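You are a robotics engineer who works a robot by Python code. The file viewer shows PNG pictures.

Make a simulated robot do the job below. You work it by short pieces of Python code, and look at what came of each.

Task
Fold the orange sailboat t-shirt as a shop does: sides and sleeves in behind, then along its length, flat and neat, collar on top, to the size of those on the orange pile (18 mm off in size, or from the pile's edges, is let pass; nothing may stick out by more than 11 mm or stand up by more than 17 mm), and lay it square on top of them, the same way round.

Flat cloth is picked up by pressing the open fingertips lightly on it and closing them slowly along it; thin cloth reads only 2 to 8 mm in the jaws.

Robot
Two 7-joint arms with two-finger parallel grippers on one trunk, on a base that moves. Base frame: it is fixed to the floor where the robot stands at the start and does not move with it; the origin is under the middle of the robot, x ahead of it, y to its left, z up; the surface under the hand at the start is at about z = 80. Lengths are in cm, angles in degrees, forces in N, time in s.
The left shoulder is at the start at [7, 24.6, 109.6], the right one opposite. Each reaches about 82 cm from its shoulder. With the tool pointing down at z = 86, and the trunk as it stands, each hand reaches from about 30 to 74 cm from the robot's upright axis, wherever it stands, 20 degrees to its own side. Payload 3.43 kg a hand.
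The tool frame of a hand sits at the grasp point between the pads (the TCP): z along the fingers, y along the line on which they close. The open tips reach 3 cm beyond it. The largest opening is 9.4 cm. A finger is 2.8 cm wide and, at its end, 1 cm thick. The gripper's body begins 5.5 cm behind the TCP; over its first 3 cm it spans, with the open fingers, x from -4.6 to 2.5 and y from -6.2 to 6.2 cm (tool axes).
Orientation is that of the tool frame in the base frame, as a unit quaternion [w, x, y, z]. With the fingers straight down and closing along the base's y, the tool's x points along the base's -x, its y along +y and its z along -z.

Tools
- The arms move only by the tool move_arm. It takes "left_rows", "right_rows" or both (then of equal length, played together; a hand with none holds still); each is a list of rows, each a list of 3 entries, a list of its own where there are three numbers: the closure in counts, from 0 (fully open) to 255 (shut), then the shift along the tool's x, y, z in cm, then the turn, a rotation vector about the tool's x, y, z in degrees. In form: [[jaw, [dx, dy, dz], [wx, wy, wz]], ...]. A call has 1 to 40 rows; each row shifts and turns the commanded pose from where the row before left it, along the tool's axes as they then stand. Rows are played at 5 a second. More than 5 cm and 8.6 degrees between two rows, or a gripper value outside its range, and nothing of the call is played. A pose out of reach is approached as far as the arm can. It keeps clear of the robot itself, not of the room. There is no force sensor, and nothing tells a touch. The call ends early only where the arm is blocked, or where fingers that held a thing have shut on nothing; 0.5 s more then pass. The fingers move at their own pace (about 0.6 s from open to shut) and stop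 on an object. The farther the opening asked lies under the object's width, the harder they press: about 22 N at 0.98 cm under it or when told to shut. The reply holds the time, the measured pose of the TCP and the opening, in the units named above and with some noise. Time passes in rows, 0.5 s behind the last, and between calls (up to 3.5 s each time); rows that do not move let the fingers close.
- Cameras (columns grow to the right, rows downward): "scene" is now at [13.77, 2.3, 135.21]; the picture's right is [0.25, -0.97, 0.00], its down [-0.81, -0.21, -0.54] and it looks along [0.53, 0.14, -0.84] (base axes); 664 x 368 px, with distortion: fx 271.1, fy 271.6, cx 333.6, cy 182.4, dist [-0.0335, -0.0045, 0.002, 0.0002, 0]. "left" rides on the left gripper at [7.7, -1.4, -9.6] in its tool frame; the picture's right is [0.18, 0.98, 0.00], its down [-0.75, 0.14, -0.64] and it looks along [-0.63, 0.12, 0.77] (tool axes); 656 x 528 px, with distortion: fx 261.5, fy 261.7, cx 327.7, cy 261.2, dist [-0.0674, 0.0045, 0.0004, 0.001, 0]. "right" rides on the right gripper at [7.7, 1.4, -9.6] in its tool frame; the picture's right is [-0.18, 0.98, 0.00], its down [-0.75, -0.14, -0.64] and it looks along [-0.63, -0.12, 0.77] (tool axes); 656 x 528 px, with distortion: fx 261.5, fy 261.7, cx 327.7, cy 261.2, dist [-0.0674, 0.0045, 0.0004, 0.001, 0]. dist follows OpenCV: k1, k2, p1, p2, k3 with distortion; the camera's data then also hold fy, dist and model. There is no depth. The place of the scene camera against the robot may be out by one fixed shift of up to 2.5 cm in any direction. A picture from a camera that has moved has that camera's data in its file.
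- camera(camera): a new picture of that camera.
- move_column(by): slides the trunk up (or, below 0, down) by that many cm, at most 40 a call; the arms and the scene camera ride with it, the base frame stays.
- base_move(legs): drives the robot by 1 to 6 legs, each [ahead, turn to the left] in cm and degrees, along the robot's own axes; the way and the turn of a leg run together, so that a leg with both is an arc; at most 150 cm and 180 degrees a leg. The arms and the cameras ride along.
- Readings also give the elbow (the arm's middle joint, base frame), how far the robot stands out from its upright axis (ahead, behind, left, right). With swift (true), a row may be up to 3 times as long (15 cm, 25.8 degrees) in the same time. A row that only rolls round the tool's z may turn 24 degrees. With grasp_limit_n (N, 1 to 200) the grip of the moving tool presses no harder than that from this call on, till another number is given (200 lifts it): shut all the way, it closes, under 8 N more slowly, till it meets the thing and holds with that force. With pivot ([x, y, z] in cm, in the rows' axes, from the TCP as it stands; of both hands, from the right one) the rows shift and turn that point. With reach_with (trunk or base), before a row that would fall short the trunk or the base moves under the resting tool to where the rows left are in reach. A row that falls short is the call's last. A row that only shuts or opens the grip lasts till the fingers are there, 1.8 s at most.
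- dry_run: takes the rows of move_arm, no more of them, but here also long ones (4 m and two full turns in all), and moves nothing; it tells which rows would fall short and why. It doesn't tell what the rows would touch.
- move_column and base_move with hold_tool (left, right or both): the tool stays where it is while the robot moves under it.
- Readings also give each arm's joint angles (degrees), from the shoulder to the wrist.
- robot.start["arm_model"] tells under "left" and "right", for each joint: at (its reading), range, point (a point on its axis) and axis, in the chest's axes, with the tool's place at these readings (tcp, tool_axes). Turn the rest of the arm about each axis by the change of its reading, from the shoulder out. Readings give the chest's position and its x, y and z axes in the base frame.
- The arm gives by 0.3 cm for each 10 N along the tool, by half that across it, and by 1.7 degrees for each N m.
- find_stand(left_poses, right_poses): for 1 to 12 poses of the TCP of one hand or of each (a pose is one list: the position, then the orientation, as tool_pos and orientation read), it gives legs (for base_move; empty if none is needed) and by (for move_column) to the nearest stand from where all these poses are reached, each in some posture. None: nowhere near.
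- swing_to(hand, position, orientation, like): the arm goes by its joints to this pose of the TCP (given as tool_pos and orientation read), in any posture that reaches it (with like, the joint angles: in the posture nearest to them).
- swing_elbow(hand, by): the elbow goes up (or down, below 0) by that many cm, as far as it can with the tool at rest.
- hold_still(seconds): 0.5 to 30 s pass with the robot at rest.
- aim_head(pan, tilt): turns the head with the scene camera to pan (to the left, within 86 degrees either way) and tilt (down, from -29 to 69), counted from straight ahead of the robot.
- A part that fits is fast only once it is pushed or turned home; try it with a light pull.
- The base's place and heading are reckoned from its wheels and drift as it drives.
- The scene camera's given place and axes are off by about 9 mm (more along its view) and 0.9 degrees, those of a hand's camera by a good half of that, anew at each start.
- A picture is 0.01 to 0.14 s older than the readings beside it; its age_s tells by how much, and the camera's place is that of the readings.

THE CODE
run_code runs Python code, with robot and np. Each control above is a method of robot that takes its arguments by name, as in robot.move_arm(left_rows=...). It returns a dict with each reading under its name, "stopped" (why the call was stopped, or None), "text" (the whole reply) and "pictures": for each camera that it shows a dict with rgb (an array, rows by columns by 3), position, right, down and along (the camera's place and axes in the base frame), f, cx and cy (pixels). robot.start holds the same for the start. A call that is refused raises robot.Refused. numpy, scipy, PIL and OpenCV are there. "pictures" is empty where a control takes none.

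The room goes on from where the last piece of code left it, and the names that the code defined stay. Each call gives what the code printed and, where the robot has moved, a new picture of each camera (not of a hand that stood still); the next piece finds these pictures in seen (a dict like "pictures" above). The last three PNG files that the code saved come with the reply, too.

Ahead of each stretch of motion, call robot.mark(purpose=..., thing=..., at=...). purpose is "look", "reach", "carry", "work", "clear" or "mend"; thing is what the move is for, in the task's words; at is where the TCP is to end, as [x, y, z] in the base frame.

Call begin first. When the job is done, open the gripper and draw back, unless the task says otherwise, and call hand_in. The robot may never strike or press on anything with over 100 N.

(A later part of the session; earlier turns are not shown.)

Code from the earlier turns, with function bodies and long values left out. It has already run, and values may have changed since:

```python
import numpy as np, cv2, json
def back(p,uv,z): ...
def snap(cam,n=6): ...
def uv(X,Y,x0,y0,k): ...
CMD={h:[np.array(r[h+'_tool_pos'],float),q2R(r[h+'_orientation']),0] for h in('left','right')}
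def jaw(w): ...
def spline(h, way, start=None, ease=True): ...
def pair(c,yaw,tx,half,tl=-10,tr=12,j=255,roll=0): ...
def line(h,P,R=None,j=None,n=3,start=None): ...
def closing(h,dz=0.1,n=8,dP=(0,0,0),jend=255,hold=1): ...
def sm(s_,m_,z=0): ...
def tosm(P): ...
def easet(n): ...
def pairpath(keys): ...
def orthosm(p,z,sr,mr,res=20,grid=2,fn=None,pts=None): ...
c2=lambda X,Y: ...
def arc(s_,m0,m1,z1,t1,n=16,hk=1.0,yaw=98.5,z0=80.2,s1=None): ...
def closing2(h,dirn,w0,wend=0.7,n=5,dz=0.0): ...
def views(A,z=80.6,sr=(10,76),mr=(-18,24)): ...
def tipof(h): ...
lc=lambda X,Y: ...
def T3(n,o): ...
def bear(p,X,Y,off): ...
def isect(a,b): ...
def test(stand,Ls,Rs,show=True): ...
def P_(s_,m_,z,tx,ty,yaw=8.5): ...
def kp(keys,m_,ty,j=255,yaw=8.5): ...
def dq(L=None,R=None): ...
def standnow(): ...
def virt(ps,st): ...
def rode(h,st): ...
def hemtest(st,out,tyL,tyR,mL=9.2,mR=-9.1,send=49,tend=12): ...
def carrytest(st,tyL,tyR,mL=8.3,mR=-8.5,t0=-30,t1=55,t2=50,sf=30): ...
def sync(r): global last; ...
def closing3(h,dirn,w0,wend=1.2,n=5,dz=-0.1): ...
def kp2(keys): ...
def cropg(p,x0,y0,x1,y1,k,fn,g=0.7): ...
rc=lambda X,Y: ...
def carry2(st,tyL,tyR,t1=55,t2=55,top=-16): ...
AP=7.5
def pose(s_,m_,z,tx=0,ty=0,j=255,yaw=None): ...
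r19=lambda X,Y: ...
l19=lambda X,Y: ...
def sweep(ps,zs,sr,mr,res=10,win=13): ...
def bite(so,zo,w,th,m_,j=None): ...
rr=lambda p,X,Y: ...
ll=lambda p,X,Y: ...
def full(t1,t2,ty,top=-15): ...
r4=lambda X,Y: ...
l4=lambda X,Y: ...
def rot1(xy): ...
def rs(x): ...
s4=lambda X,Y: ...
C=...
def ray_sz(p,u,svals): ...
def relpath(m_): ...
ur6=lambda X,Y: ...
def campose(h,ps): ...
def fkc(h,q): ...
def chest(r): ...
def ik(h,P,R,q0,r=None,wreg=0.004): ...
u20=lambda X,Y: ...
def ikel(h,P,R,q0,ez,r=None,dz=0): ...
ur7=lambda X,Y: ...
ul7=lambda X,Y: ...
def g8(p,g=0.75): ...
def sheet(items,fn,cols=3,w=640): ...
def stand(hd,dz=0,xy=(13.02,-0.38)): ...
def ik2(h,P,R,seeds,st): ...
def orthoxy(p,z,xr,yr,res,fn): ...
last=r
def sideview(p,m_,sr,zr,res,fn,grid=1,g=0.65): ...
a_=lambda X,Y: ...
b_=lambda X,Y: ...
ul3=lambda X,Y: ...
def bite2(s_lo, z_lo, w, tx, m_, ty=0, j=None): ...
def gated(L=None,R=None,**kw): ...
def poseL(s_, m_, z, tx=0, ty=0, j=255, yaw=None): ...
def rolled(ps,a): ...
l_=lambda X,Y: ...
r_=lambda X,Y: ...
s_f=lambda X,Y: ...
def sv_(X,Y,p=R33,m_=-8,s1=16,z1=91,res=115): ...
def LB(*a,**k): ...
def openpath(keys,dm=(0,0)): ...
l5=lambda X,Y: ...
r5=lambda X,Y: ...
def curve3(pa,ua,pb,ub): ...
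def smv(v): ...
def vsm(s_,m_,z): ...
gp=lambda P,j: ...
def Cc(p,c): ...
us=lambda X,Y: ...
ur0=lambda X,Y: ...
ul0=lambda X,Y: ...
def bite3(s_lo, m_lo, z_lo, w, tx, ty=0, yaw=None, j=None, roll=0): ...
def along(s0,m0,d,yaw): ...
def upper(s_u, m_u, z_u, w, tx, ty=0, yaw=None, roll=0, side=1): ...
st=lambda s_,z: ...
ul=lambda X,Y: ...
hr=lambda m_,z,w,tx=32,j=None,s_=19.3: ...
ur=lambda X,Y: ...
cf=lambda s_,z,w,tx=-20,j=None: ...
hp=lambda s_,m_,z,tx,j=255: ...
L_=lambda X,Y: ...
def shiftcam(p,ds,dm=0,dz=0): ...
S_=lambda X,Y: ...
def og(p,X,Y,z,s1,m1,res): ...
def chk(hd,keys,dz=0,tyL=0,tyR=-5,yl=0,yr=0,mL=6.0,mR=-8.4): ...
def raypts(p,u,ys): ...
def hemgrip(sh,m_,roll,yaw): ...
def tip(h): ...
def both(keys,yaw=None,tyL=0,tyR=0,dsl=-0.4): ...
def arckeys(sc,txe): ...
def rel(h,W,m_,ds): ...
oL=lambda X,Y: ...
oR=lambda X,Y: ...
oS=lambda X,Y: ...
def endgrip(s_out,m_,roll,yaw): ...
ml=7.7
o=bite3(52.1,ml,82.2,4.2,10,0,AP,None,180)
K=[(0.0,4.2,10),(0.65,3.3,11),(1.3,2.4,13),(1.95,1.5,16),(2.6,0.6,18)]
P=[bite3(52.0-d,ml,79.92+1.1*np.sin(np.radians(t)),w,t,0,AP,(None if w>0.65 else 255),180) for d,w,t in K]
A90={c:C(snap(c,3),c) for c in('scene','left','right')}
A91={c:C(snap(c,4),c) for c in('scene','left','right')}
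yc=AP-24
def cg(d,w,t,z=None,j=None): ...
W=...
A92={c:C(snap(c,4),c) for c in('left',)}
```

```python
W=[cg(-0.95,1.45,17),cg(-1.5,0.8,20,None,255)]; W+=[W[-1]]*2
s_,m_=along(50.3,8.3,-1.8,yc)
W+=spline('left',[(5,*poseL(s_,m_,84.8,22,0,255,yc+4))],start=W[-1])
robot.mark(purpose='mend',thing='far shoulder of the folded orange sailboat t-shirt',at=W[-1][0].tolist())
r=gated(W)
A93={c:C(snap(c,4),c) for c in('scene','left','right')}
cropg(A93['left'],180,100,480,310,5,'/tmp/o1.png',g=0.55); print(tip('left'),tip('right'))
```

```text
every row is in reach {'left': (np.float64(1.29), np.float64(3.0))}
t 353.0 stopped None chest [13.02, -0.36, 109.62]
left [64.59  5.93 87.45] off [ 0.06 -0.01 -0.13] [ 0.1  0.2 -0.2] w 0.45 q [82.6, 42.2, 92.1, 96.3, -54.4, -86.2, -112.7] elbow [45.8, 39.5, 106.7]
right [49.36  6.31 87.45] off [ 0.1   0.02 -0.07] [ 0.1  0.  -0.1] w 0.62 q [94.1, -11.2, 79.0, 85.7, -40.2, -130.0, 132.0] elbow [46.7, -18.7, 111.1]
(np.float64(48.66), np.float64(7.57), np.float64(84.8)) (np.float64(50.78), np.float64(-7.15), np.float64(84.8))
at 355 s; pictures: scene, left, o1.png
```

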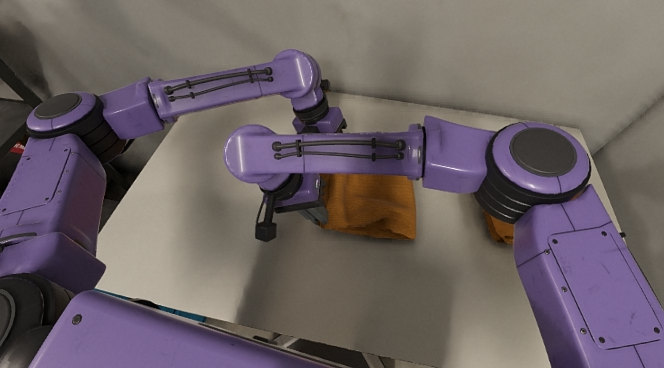

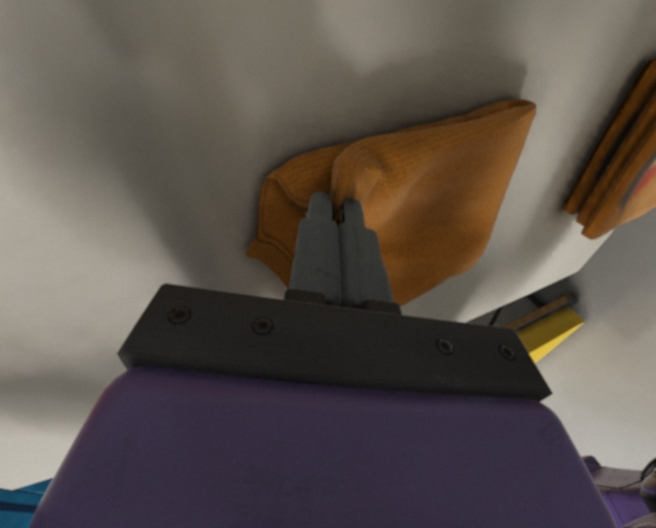

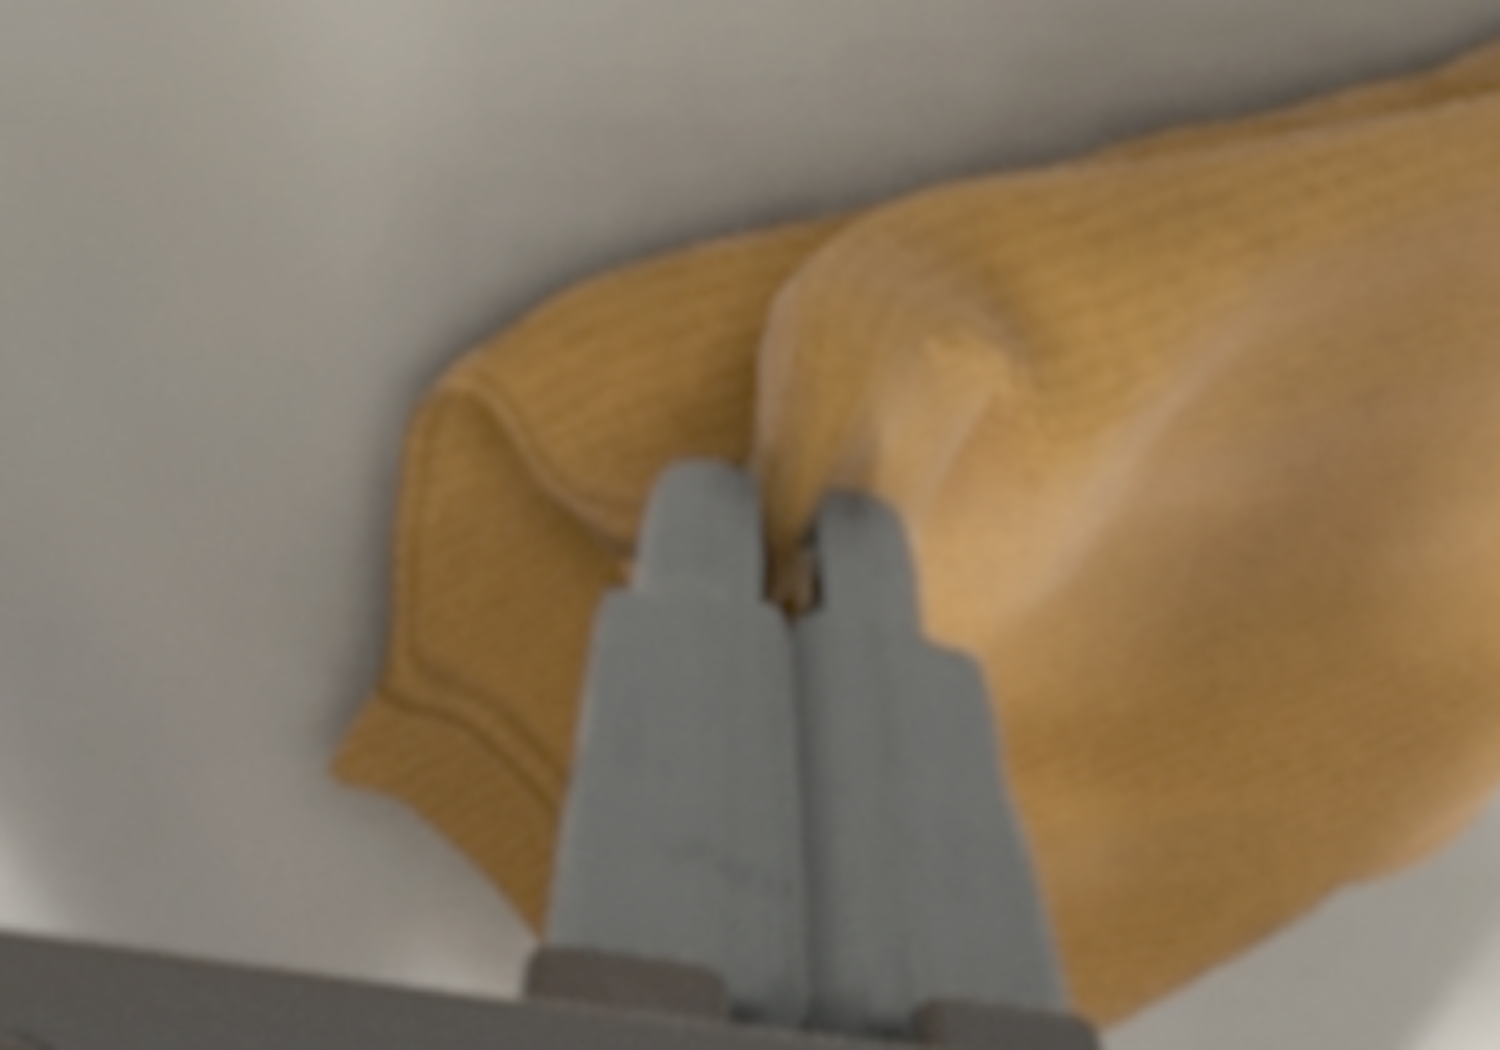

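```python
orthosm(A93['left'],80.4,(26,58),(-6,14),res=48,grid=1,fn='/tmp/o1.png')
print(tosm(A93['left']['position']).round(1),A93['left']['position'][2].round(1))
cropg(A93['right'],130,120,430,310,5,'/tmp/o2.png',g=0.55)
cropg(A93['scene'],285,150,435,255,11,'/tmp/o3.png',g=0.6)
```

```text
[52.1 16.4] 95.7
at 355 s; pictures: o1.png, o2.png, o3.png
```

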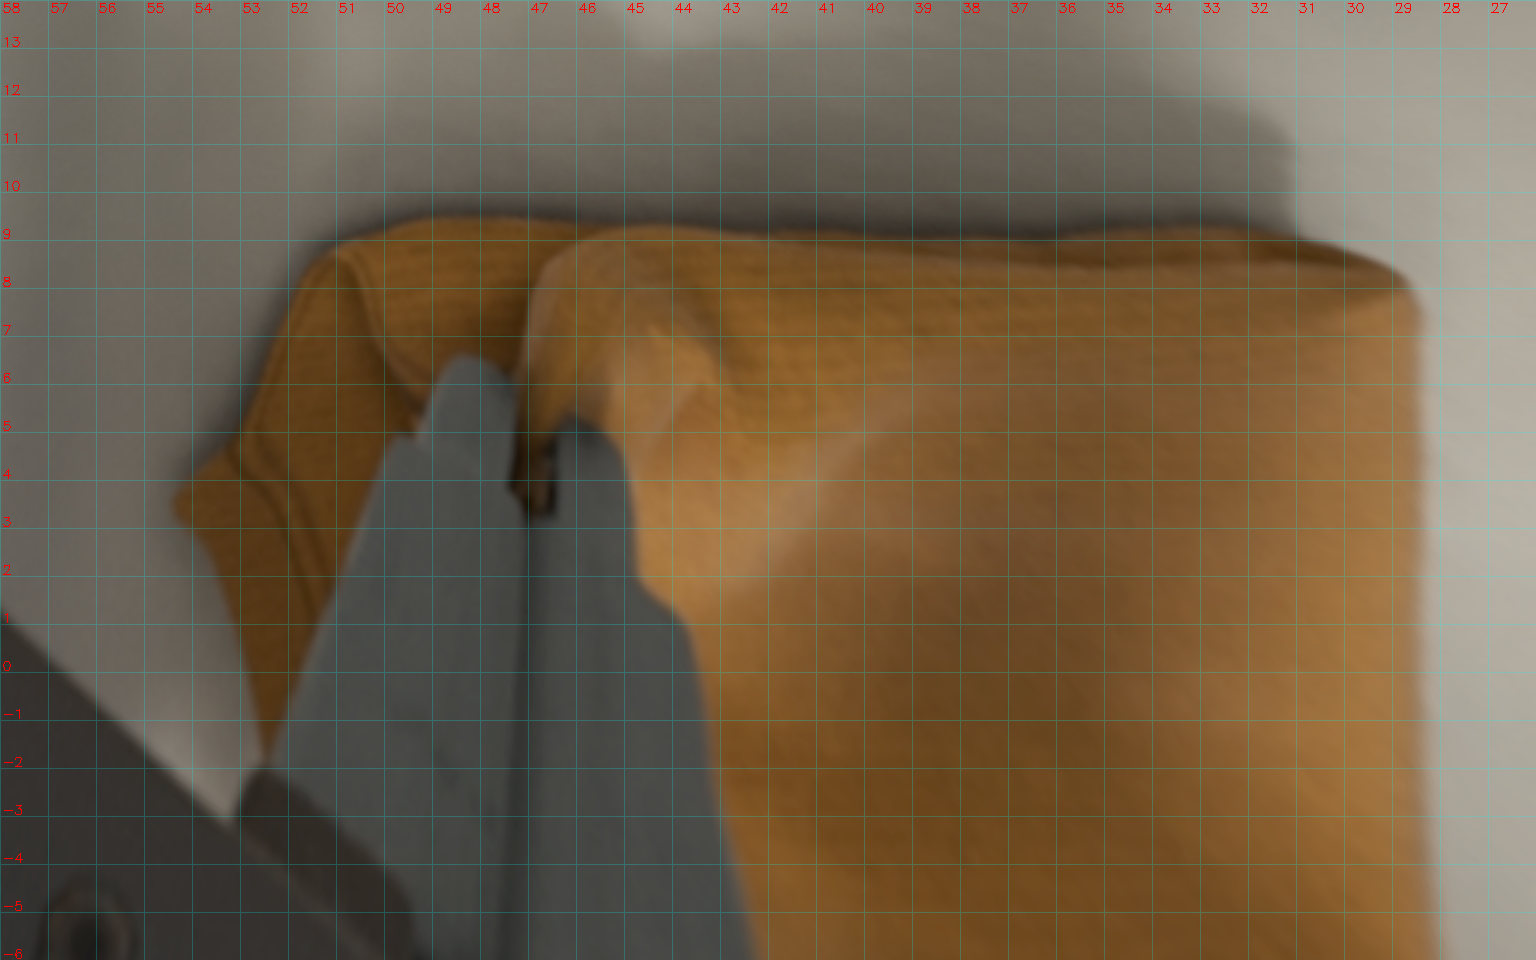

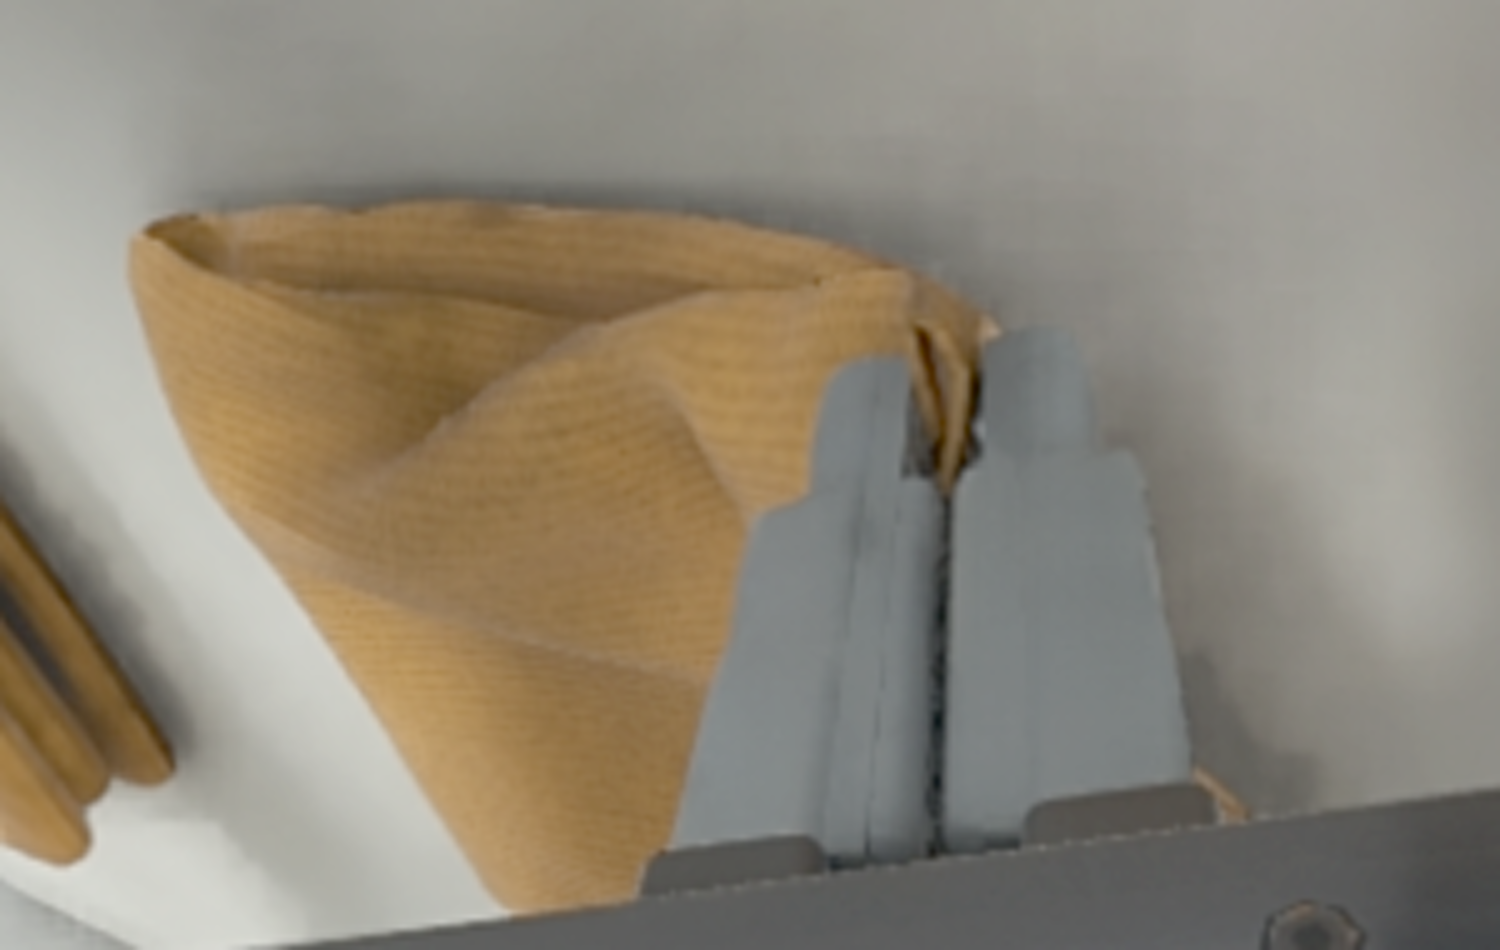

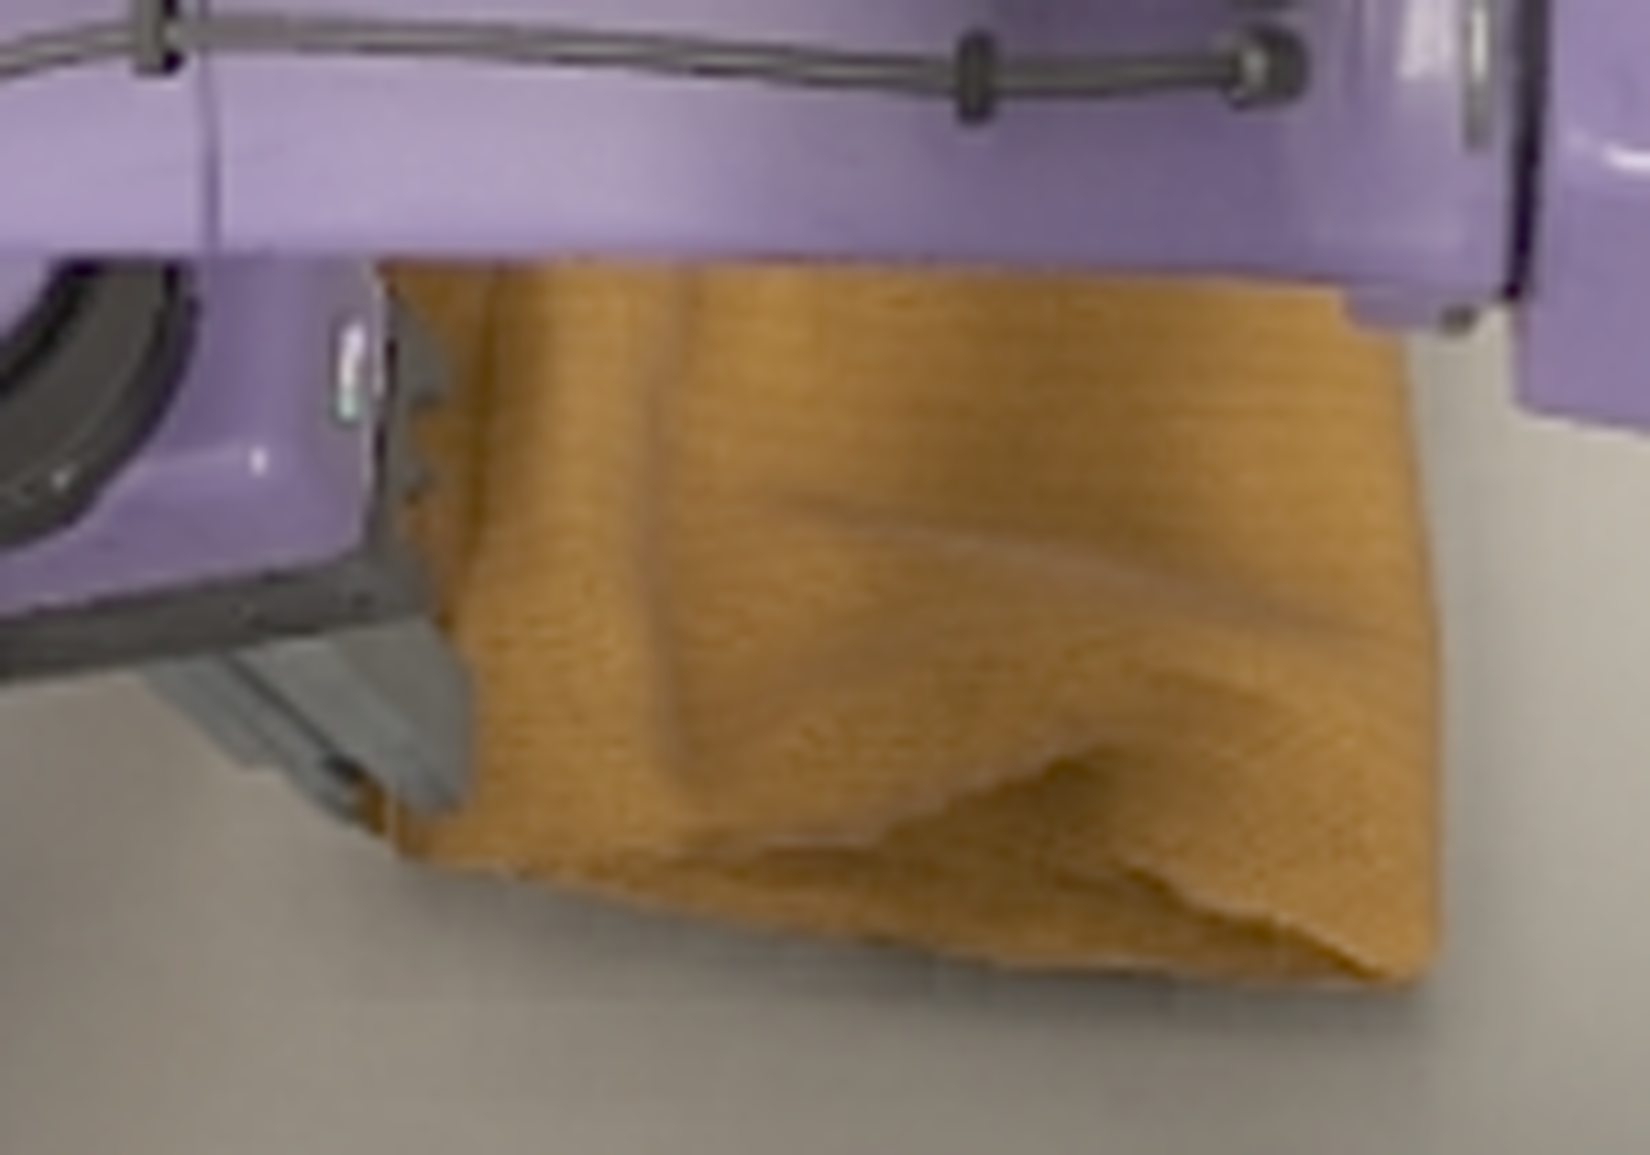

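```python
yq=AP-14
W=spline('left',[(4,*poseL(46.9,7.5,82.8,20,0,255,yc+4))])
W+=spline('left',[(3,*poseL(47.8,7.8,83.2,16,0,jaw(3.0),yc+4))],start=W[-1],ease=False)
W+=spline('left',[(3,*poseL(51.0,6.8,86.5,24,0,jaw(5.0),AP-17)),(7,*bite3(56.6,2.4,82.6,7,38,0,yq,None,180)),(10,*bite3(56.0,1.9,80.78,7,40,0,yq,None,180))],start=W[-1])
WR=[tuple(CMD['right'])]*8
WR+=spline('right',[(len(W)-8,*pose(50.4,-6.3,87.6,24,-13,255,AP))])
q=np.array(last['left_joint angles'])
for w in W[::2]+[W[-1]]: q,e,Pj=ik('left',w[0],w[1],q)
print(q.round(0),Pj[3].round(1)); print(dq(W,WR))
```

```text
[  71.   65.   95.  115.  -53.  -65. -127.] [ 37.3  47.8 105. ]
every row is in reach
at 355 s; pictures: scene
```

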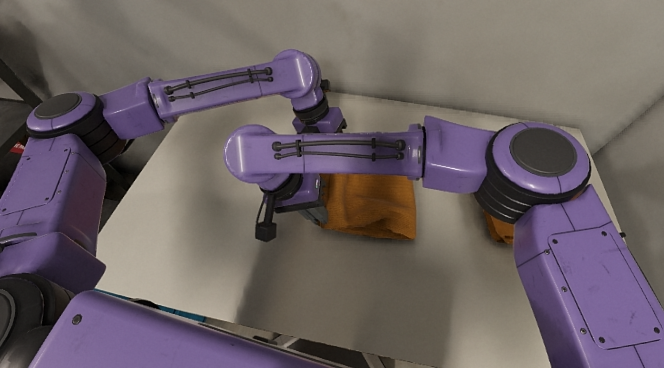

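```python
yq=AP-20
W=spline('left',[(4,*poseL(46.9,7.5,82.8,20,0,255,yc+4))])
W+=spline('left',[(3,*poseL(47.8,7.8,83.2,16,0,jaw(3.0),yc+4))],start=W[-1],ease=False)
W+=spline('left',[(3,*poseL(51.0,6.8,86.5,23,0,jaw(5.0),yq)),(7,*bite3(56.0,2.6,82.6,7,35,0,yq,None,180)),(10,*bite3(55.6,2.0,80.72,7,36,0,yq,None,180))],start=W[-1])
q=np.array(last['left_joint angles'])
for w in W[::2]+[W[-1]]: q,e,Pj=ik('left',w[0],w[1],q)
print(q.round(0),Pj[3].round(1), np.hypot(Pj[3][0]-31.3,Pj[3][1]-57))
robot.mark(purpose='mend',thing='far shoulder of the folded orange sailboat t-shirt',at=W[-1][0].tolist())
r=gated(W,WR)
A94={c:C(snap(c,5),c) for c in('scene','left','right')}
cropg(A94['left'],180,80,520,310,5,'/tmp/o1.png',g=0.5)
cropg(A94['right'],180,100,520,330,5,'/tmp/o2.png',g=0.5)
for c in('left','right'): print(tosm(A94[c]['position']).round(1),A94[c]['position'][2].round(1))
```

```text
[  73.   61.   95.  113.  -53.  -71. -126.] [ 38.9  46.6 104.9] 12.893707936768209
every row is in reach {'left': (np.float64(2.29), np.float64(3.59)), 'right': (np.float64(0.38), np.float64(1.77))}
t 358.6 stopped None chest [13.02, -0.37, 109.56]
left [57.68  9.98 85.11] off [ 0.05  0.02 -0.09] [0.1 0.2 0.2] w 7.0 q [71.4, 60.9, 96.2, 112.6, -52.9, -72.1, -125.9] elbow [38.9, 46.6, 104.6]
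right [49.6   5.92 90.2 ] off [ 0.11  0.06 -0.07] [ 0.1 -0.2  0.3] w 0.62 q [99.0, -8.3, 80.4, 96.3, -49.1, -128.1, 134.7] elbow [46.8, -20.1, 113.5]
[58.8 10.6] 91.9
[ 56.3 -16.2] 97.0
at 361 s; pictures: scene, right, left, o1.png, o2.png
```

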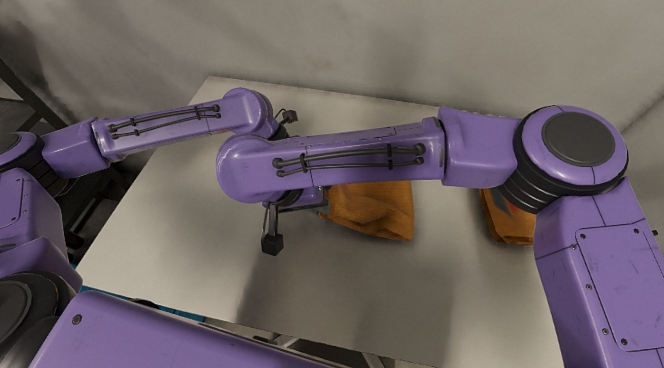

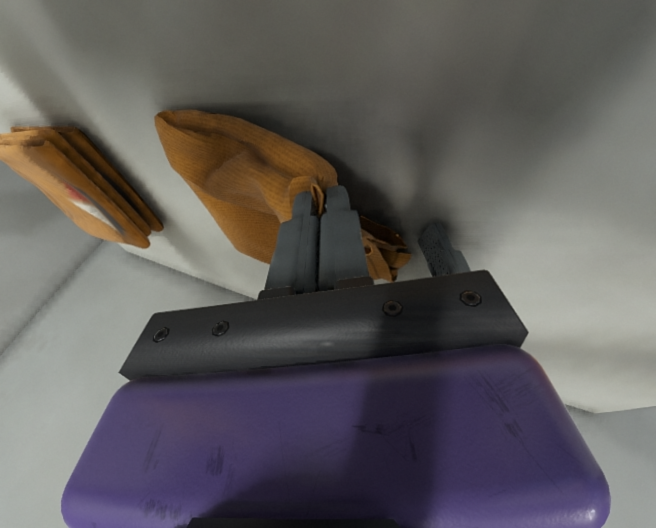

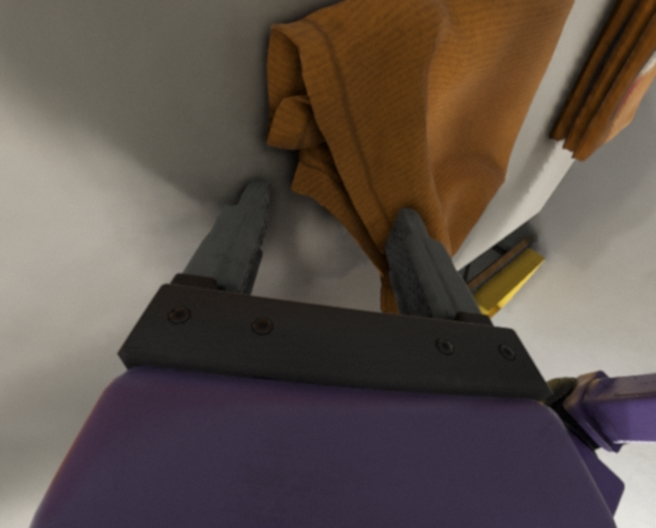

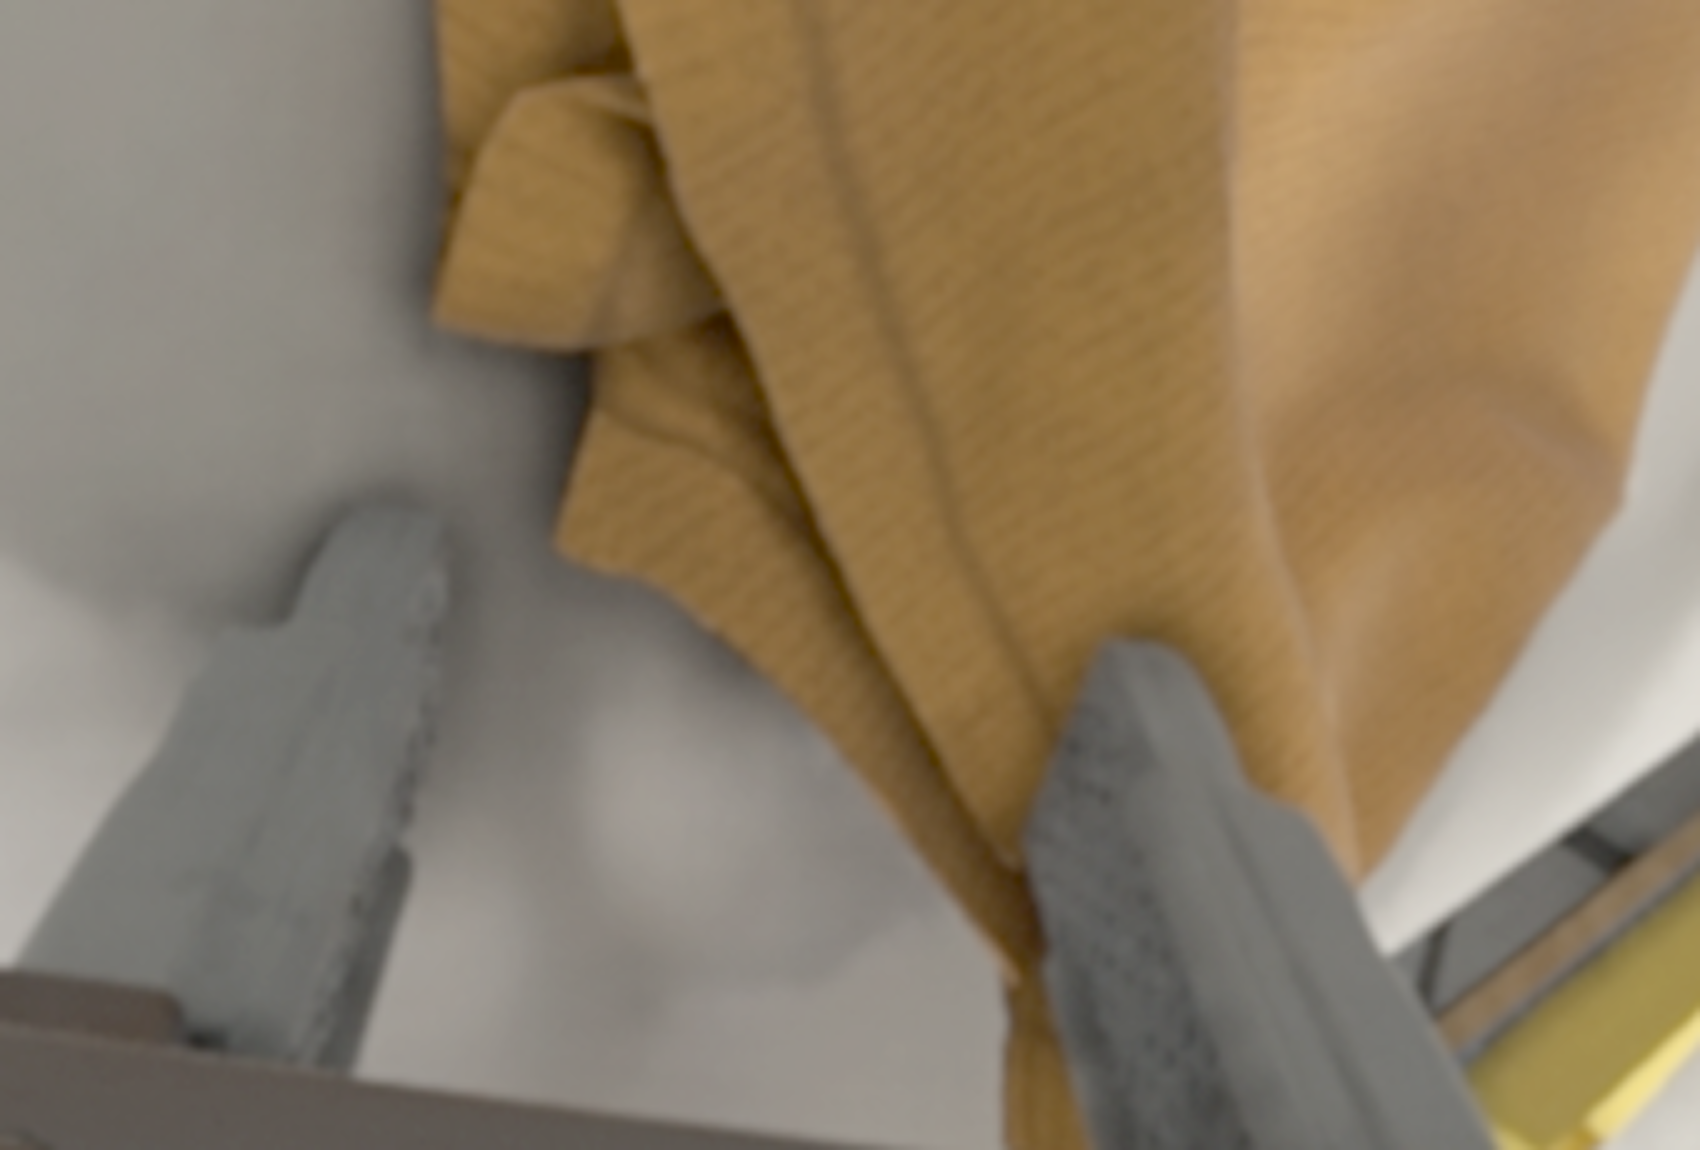

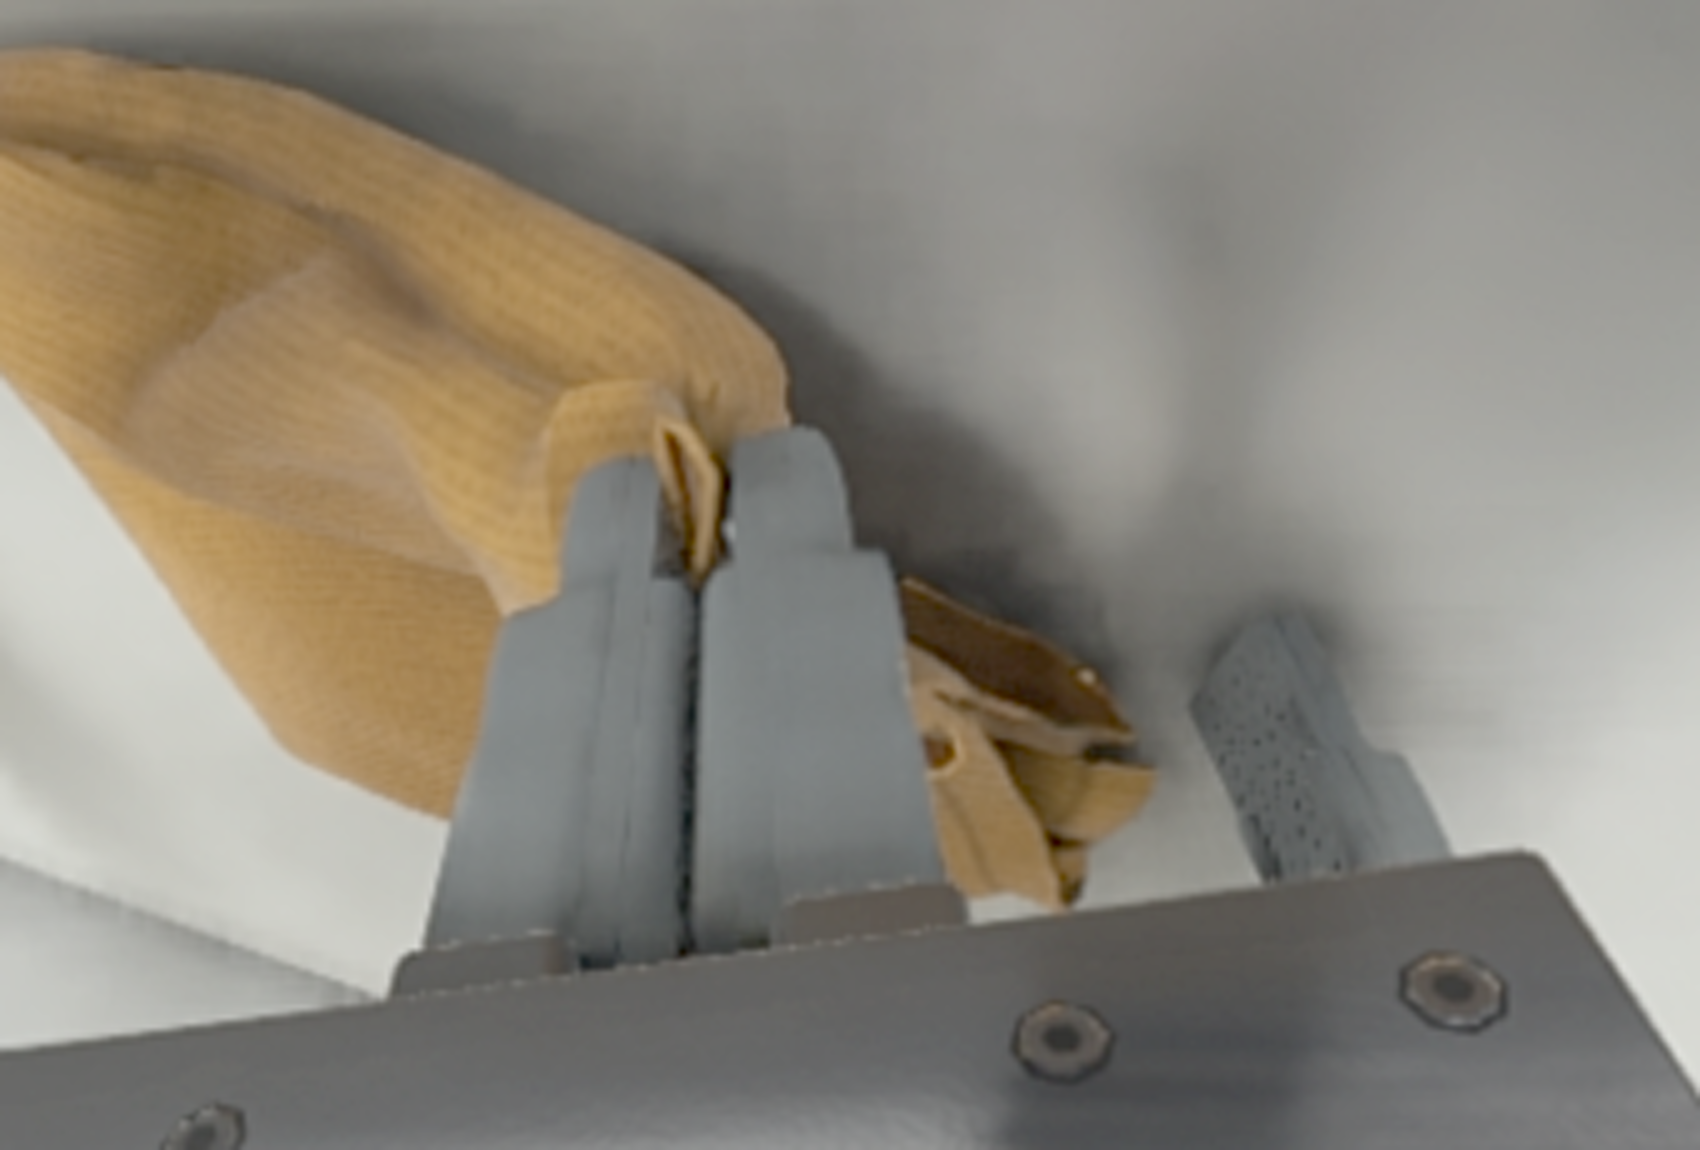

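```python
Lc,Rc=A94['left'],A94['right']
l=lambda X,Y: uv(X,Y,180,80,5); rr=lambda X,Y: uv(X,Y,180,100,5)
T3('far tip',[(Lc,l(557,548)),(Rc,rr(1137,735))])
T3('flap corner',[(Lc,l(433,322)),(Rc,rr(1157,768))])
print('back neckline')
curve3(Lc,[l(*p) for p in[(630,578),(700,620),(800,705),(900,835),(990,950)]],Rc,[rr(*p) for p in[(1137,738),(1060,725),(990,695),(940,665),(905,640)]])
print('front neckline (from right cam)')
for p in[(1090,675),(1020,635),(950,605),(905,580)]:
    print(p,[tosm(back(Rc,rr(*p),z))[0].round(1).tolist() for z in(80.1,81,82,83)])
orthosm(Lc,80.8,(40,60),(-6,14),res=55,grid=1,fn='/tmp/o1.png')
cropg(A94['scene'],285,150,435,255,11,'/tmp/o3.png',g=0.6)
```

```text
far tip [54.52  3.05] z 81.67 err 1.6
flap corner [54.84  5.16] z 80.72 err 1.5
back neckline
[306. 195.] [54.1  2.7] 82.1 e 0.2
[320. 204.] [53.6  2.1] 82.5 e 0.1
[340. 220.] [52.9  1. ] 83.2 e 0.1
[360. 246.] [52.4 -0.6] 84.2 e 0.1
[378. 270.] [51.7 -2.4] 85.1 e 0.1
front neckline (from right cam)
(1090, 675) [[53.3, 3.5], [53.4, 2.4], [53.6, 1.3], [53.8, 0.1]]
(1020, 635) [[51.9, 2.7], [52.1, 1.7], [52.4, 0.5], [52.7, -0.6]]
(950, 605) [[50.6, 2.1], [50.9, 1.1], [51.2, 0.1], [51.5, -1.0]]
(905, 580) [[49.7, 1.6], [50.1, 0.7], [50.4, -0.4], [50.8, -1.5]]
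at 361 s; pictures: o1.png, o3.png
```

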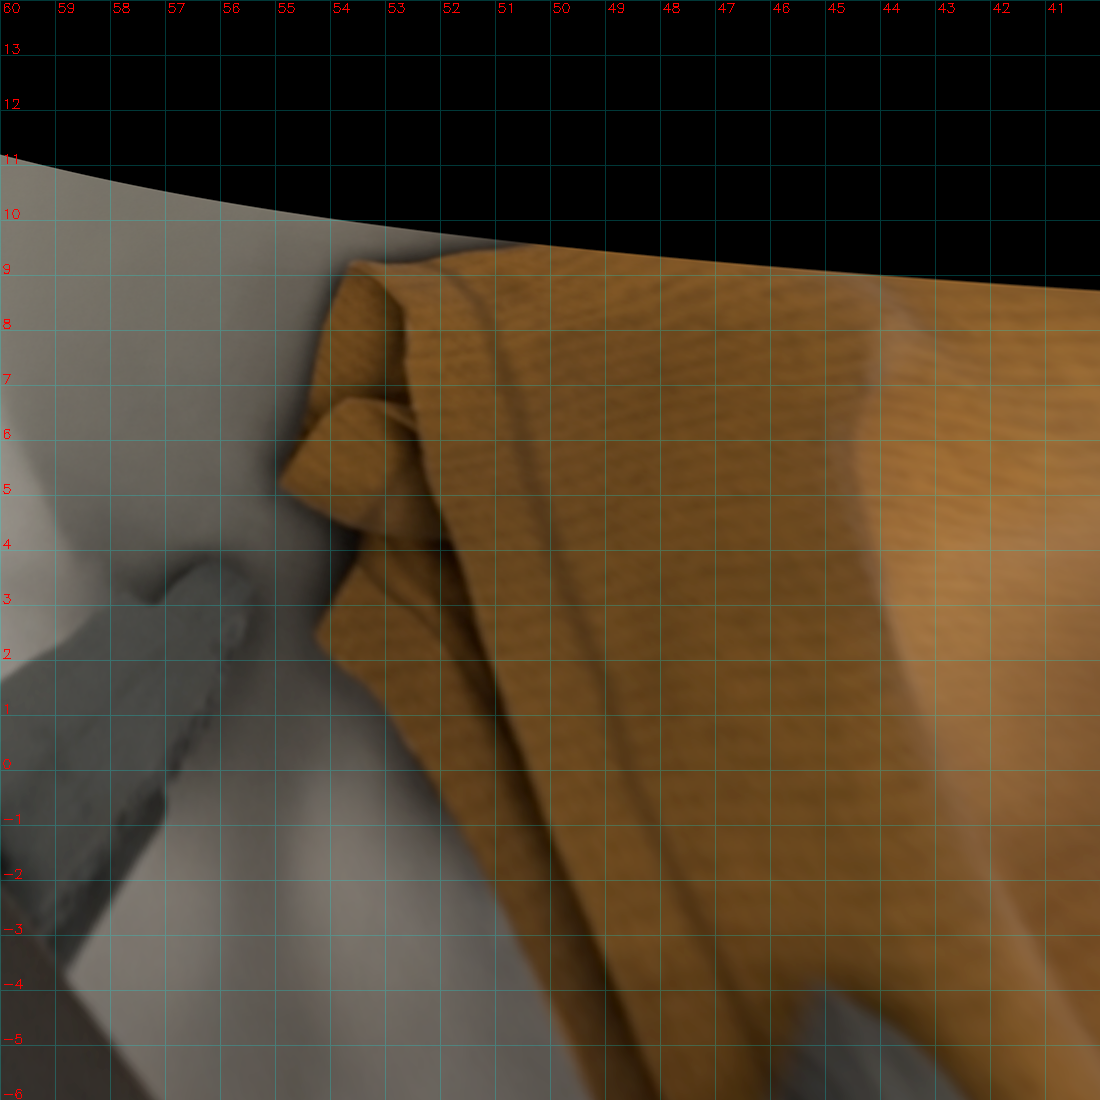

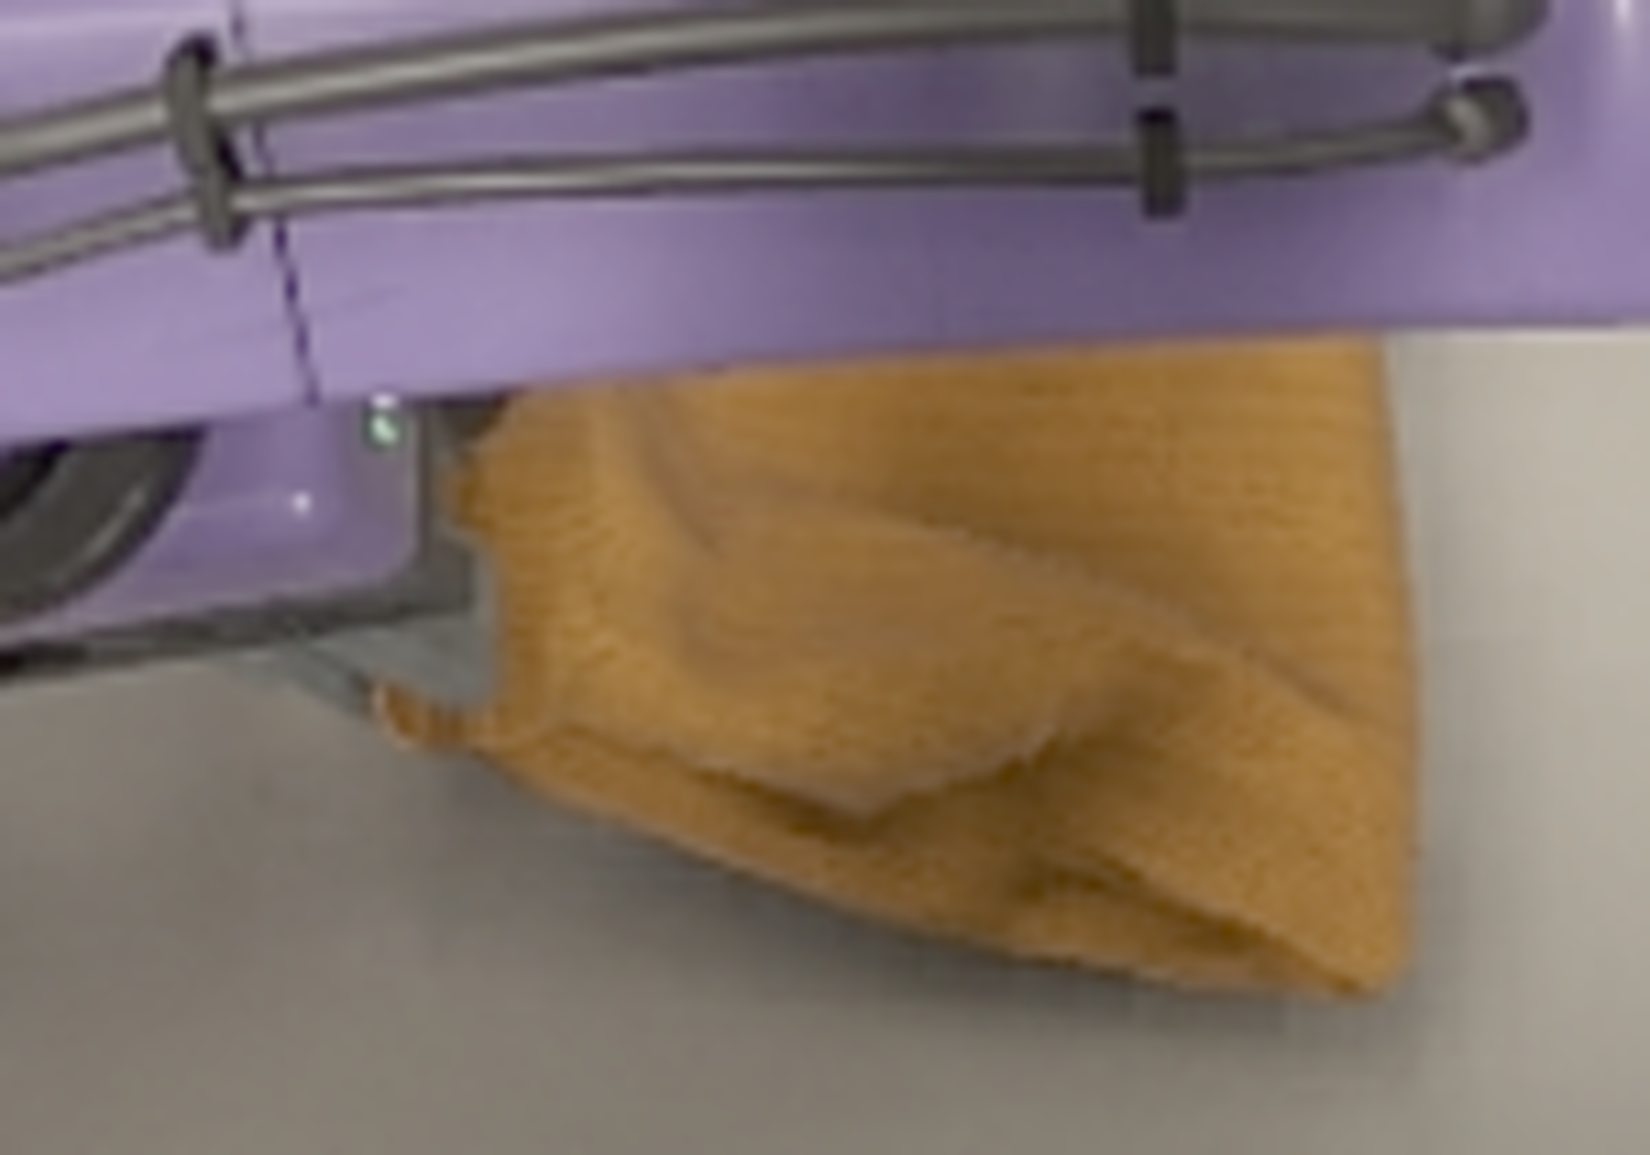

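```python
yq=AP-14
W=spline('left',[(3,*bite3(54.0,1.7,80.74,8.0,39,0,yq,None,180)),(7,*bite3(51.9,3.0,80.76,8.0,40,0,yq,None,180))])
robot.mark(purpose='mend',thing='far shoulder of the folded orange sailboat t-shirt',at=W[-1][0].tolist())
r=gated(W)
A95={c:C(snap(c,5),c) for c in('left','right')}
cropg(A95['left'],180,40,520,310,5,'/tmp/o1.png',g=0.5)
cropg(A95['right'],280,160,480,310,8,'/tmp/o2.png',g=0.5)
```

```text
every row is in reach {'left': (np.float64(0.82), np.float64(2.93))}
t 363.2 stopped None chest [12.99, -0.35, 109.56]
left [59.21  6.38 85.54] off [-0.    0.04 -0.09] [ 0. -0.  0.] w 7.98 q [71.5, 56.5, 95.7, 110.7, -56.2, -64.4, -121.7] elbow [40.5, 45.1, 104.0]
right [49.58  5.85 90.2 ] off [ 0.09 -0.01 -0.07] [ 0.1 -0.1  0.1] w 0.62 q [99.1, -8.2, 80.4, 96.5, -49.1, -128.1, 134.7] elbow [46.8, -20.2, 113.5]
at 363 s; pictures: scene, left, o1.png, o2.png
```

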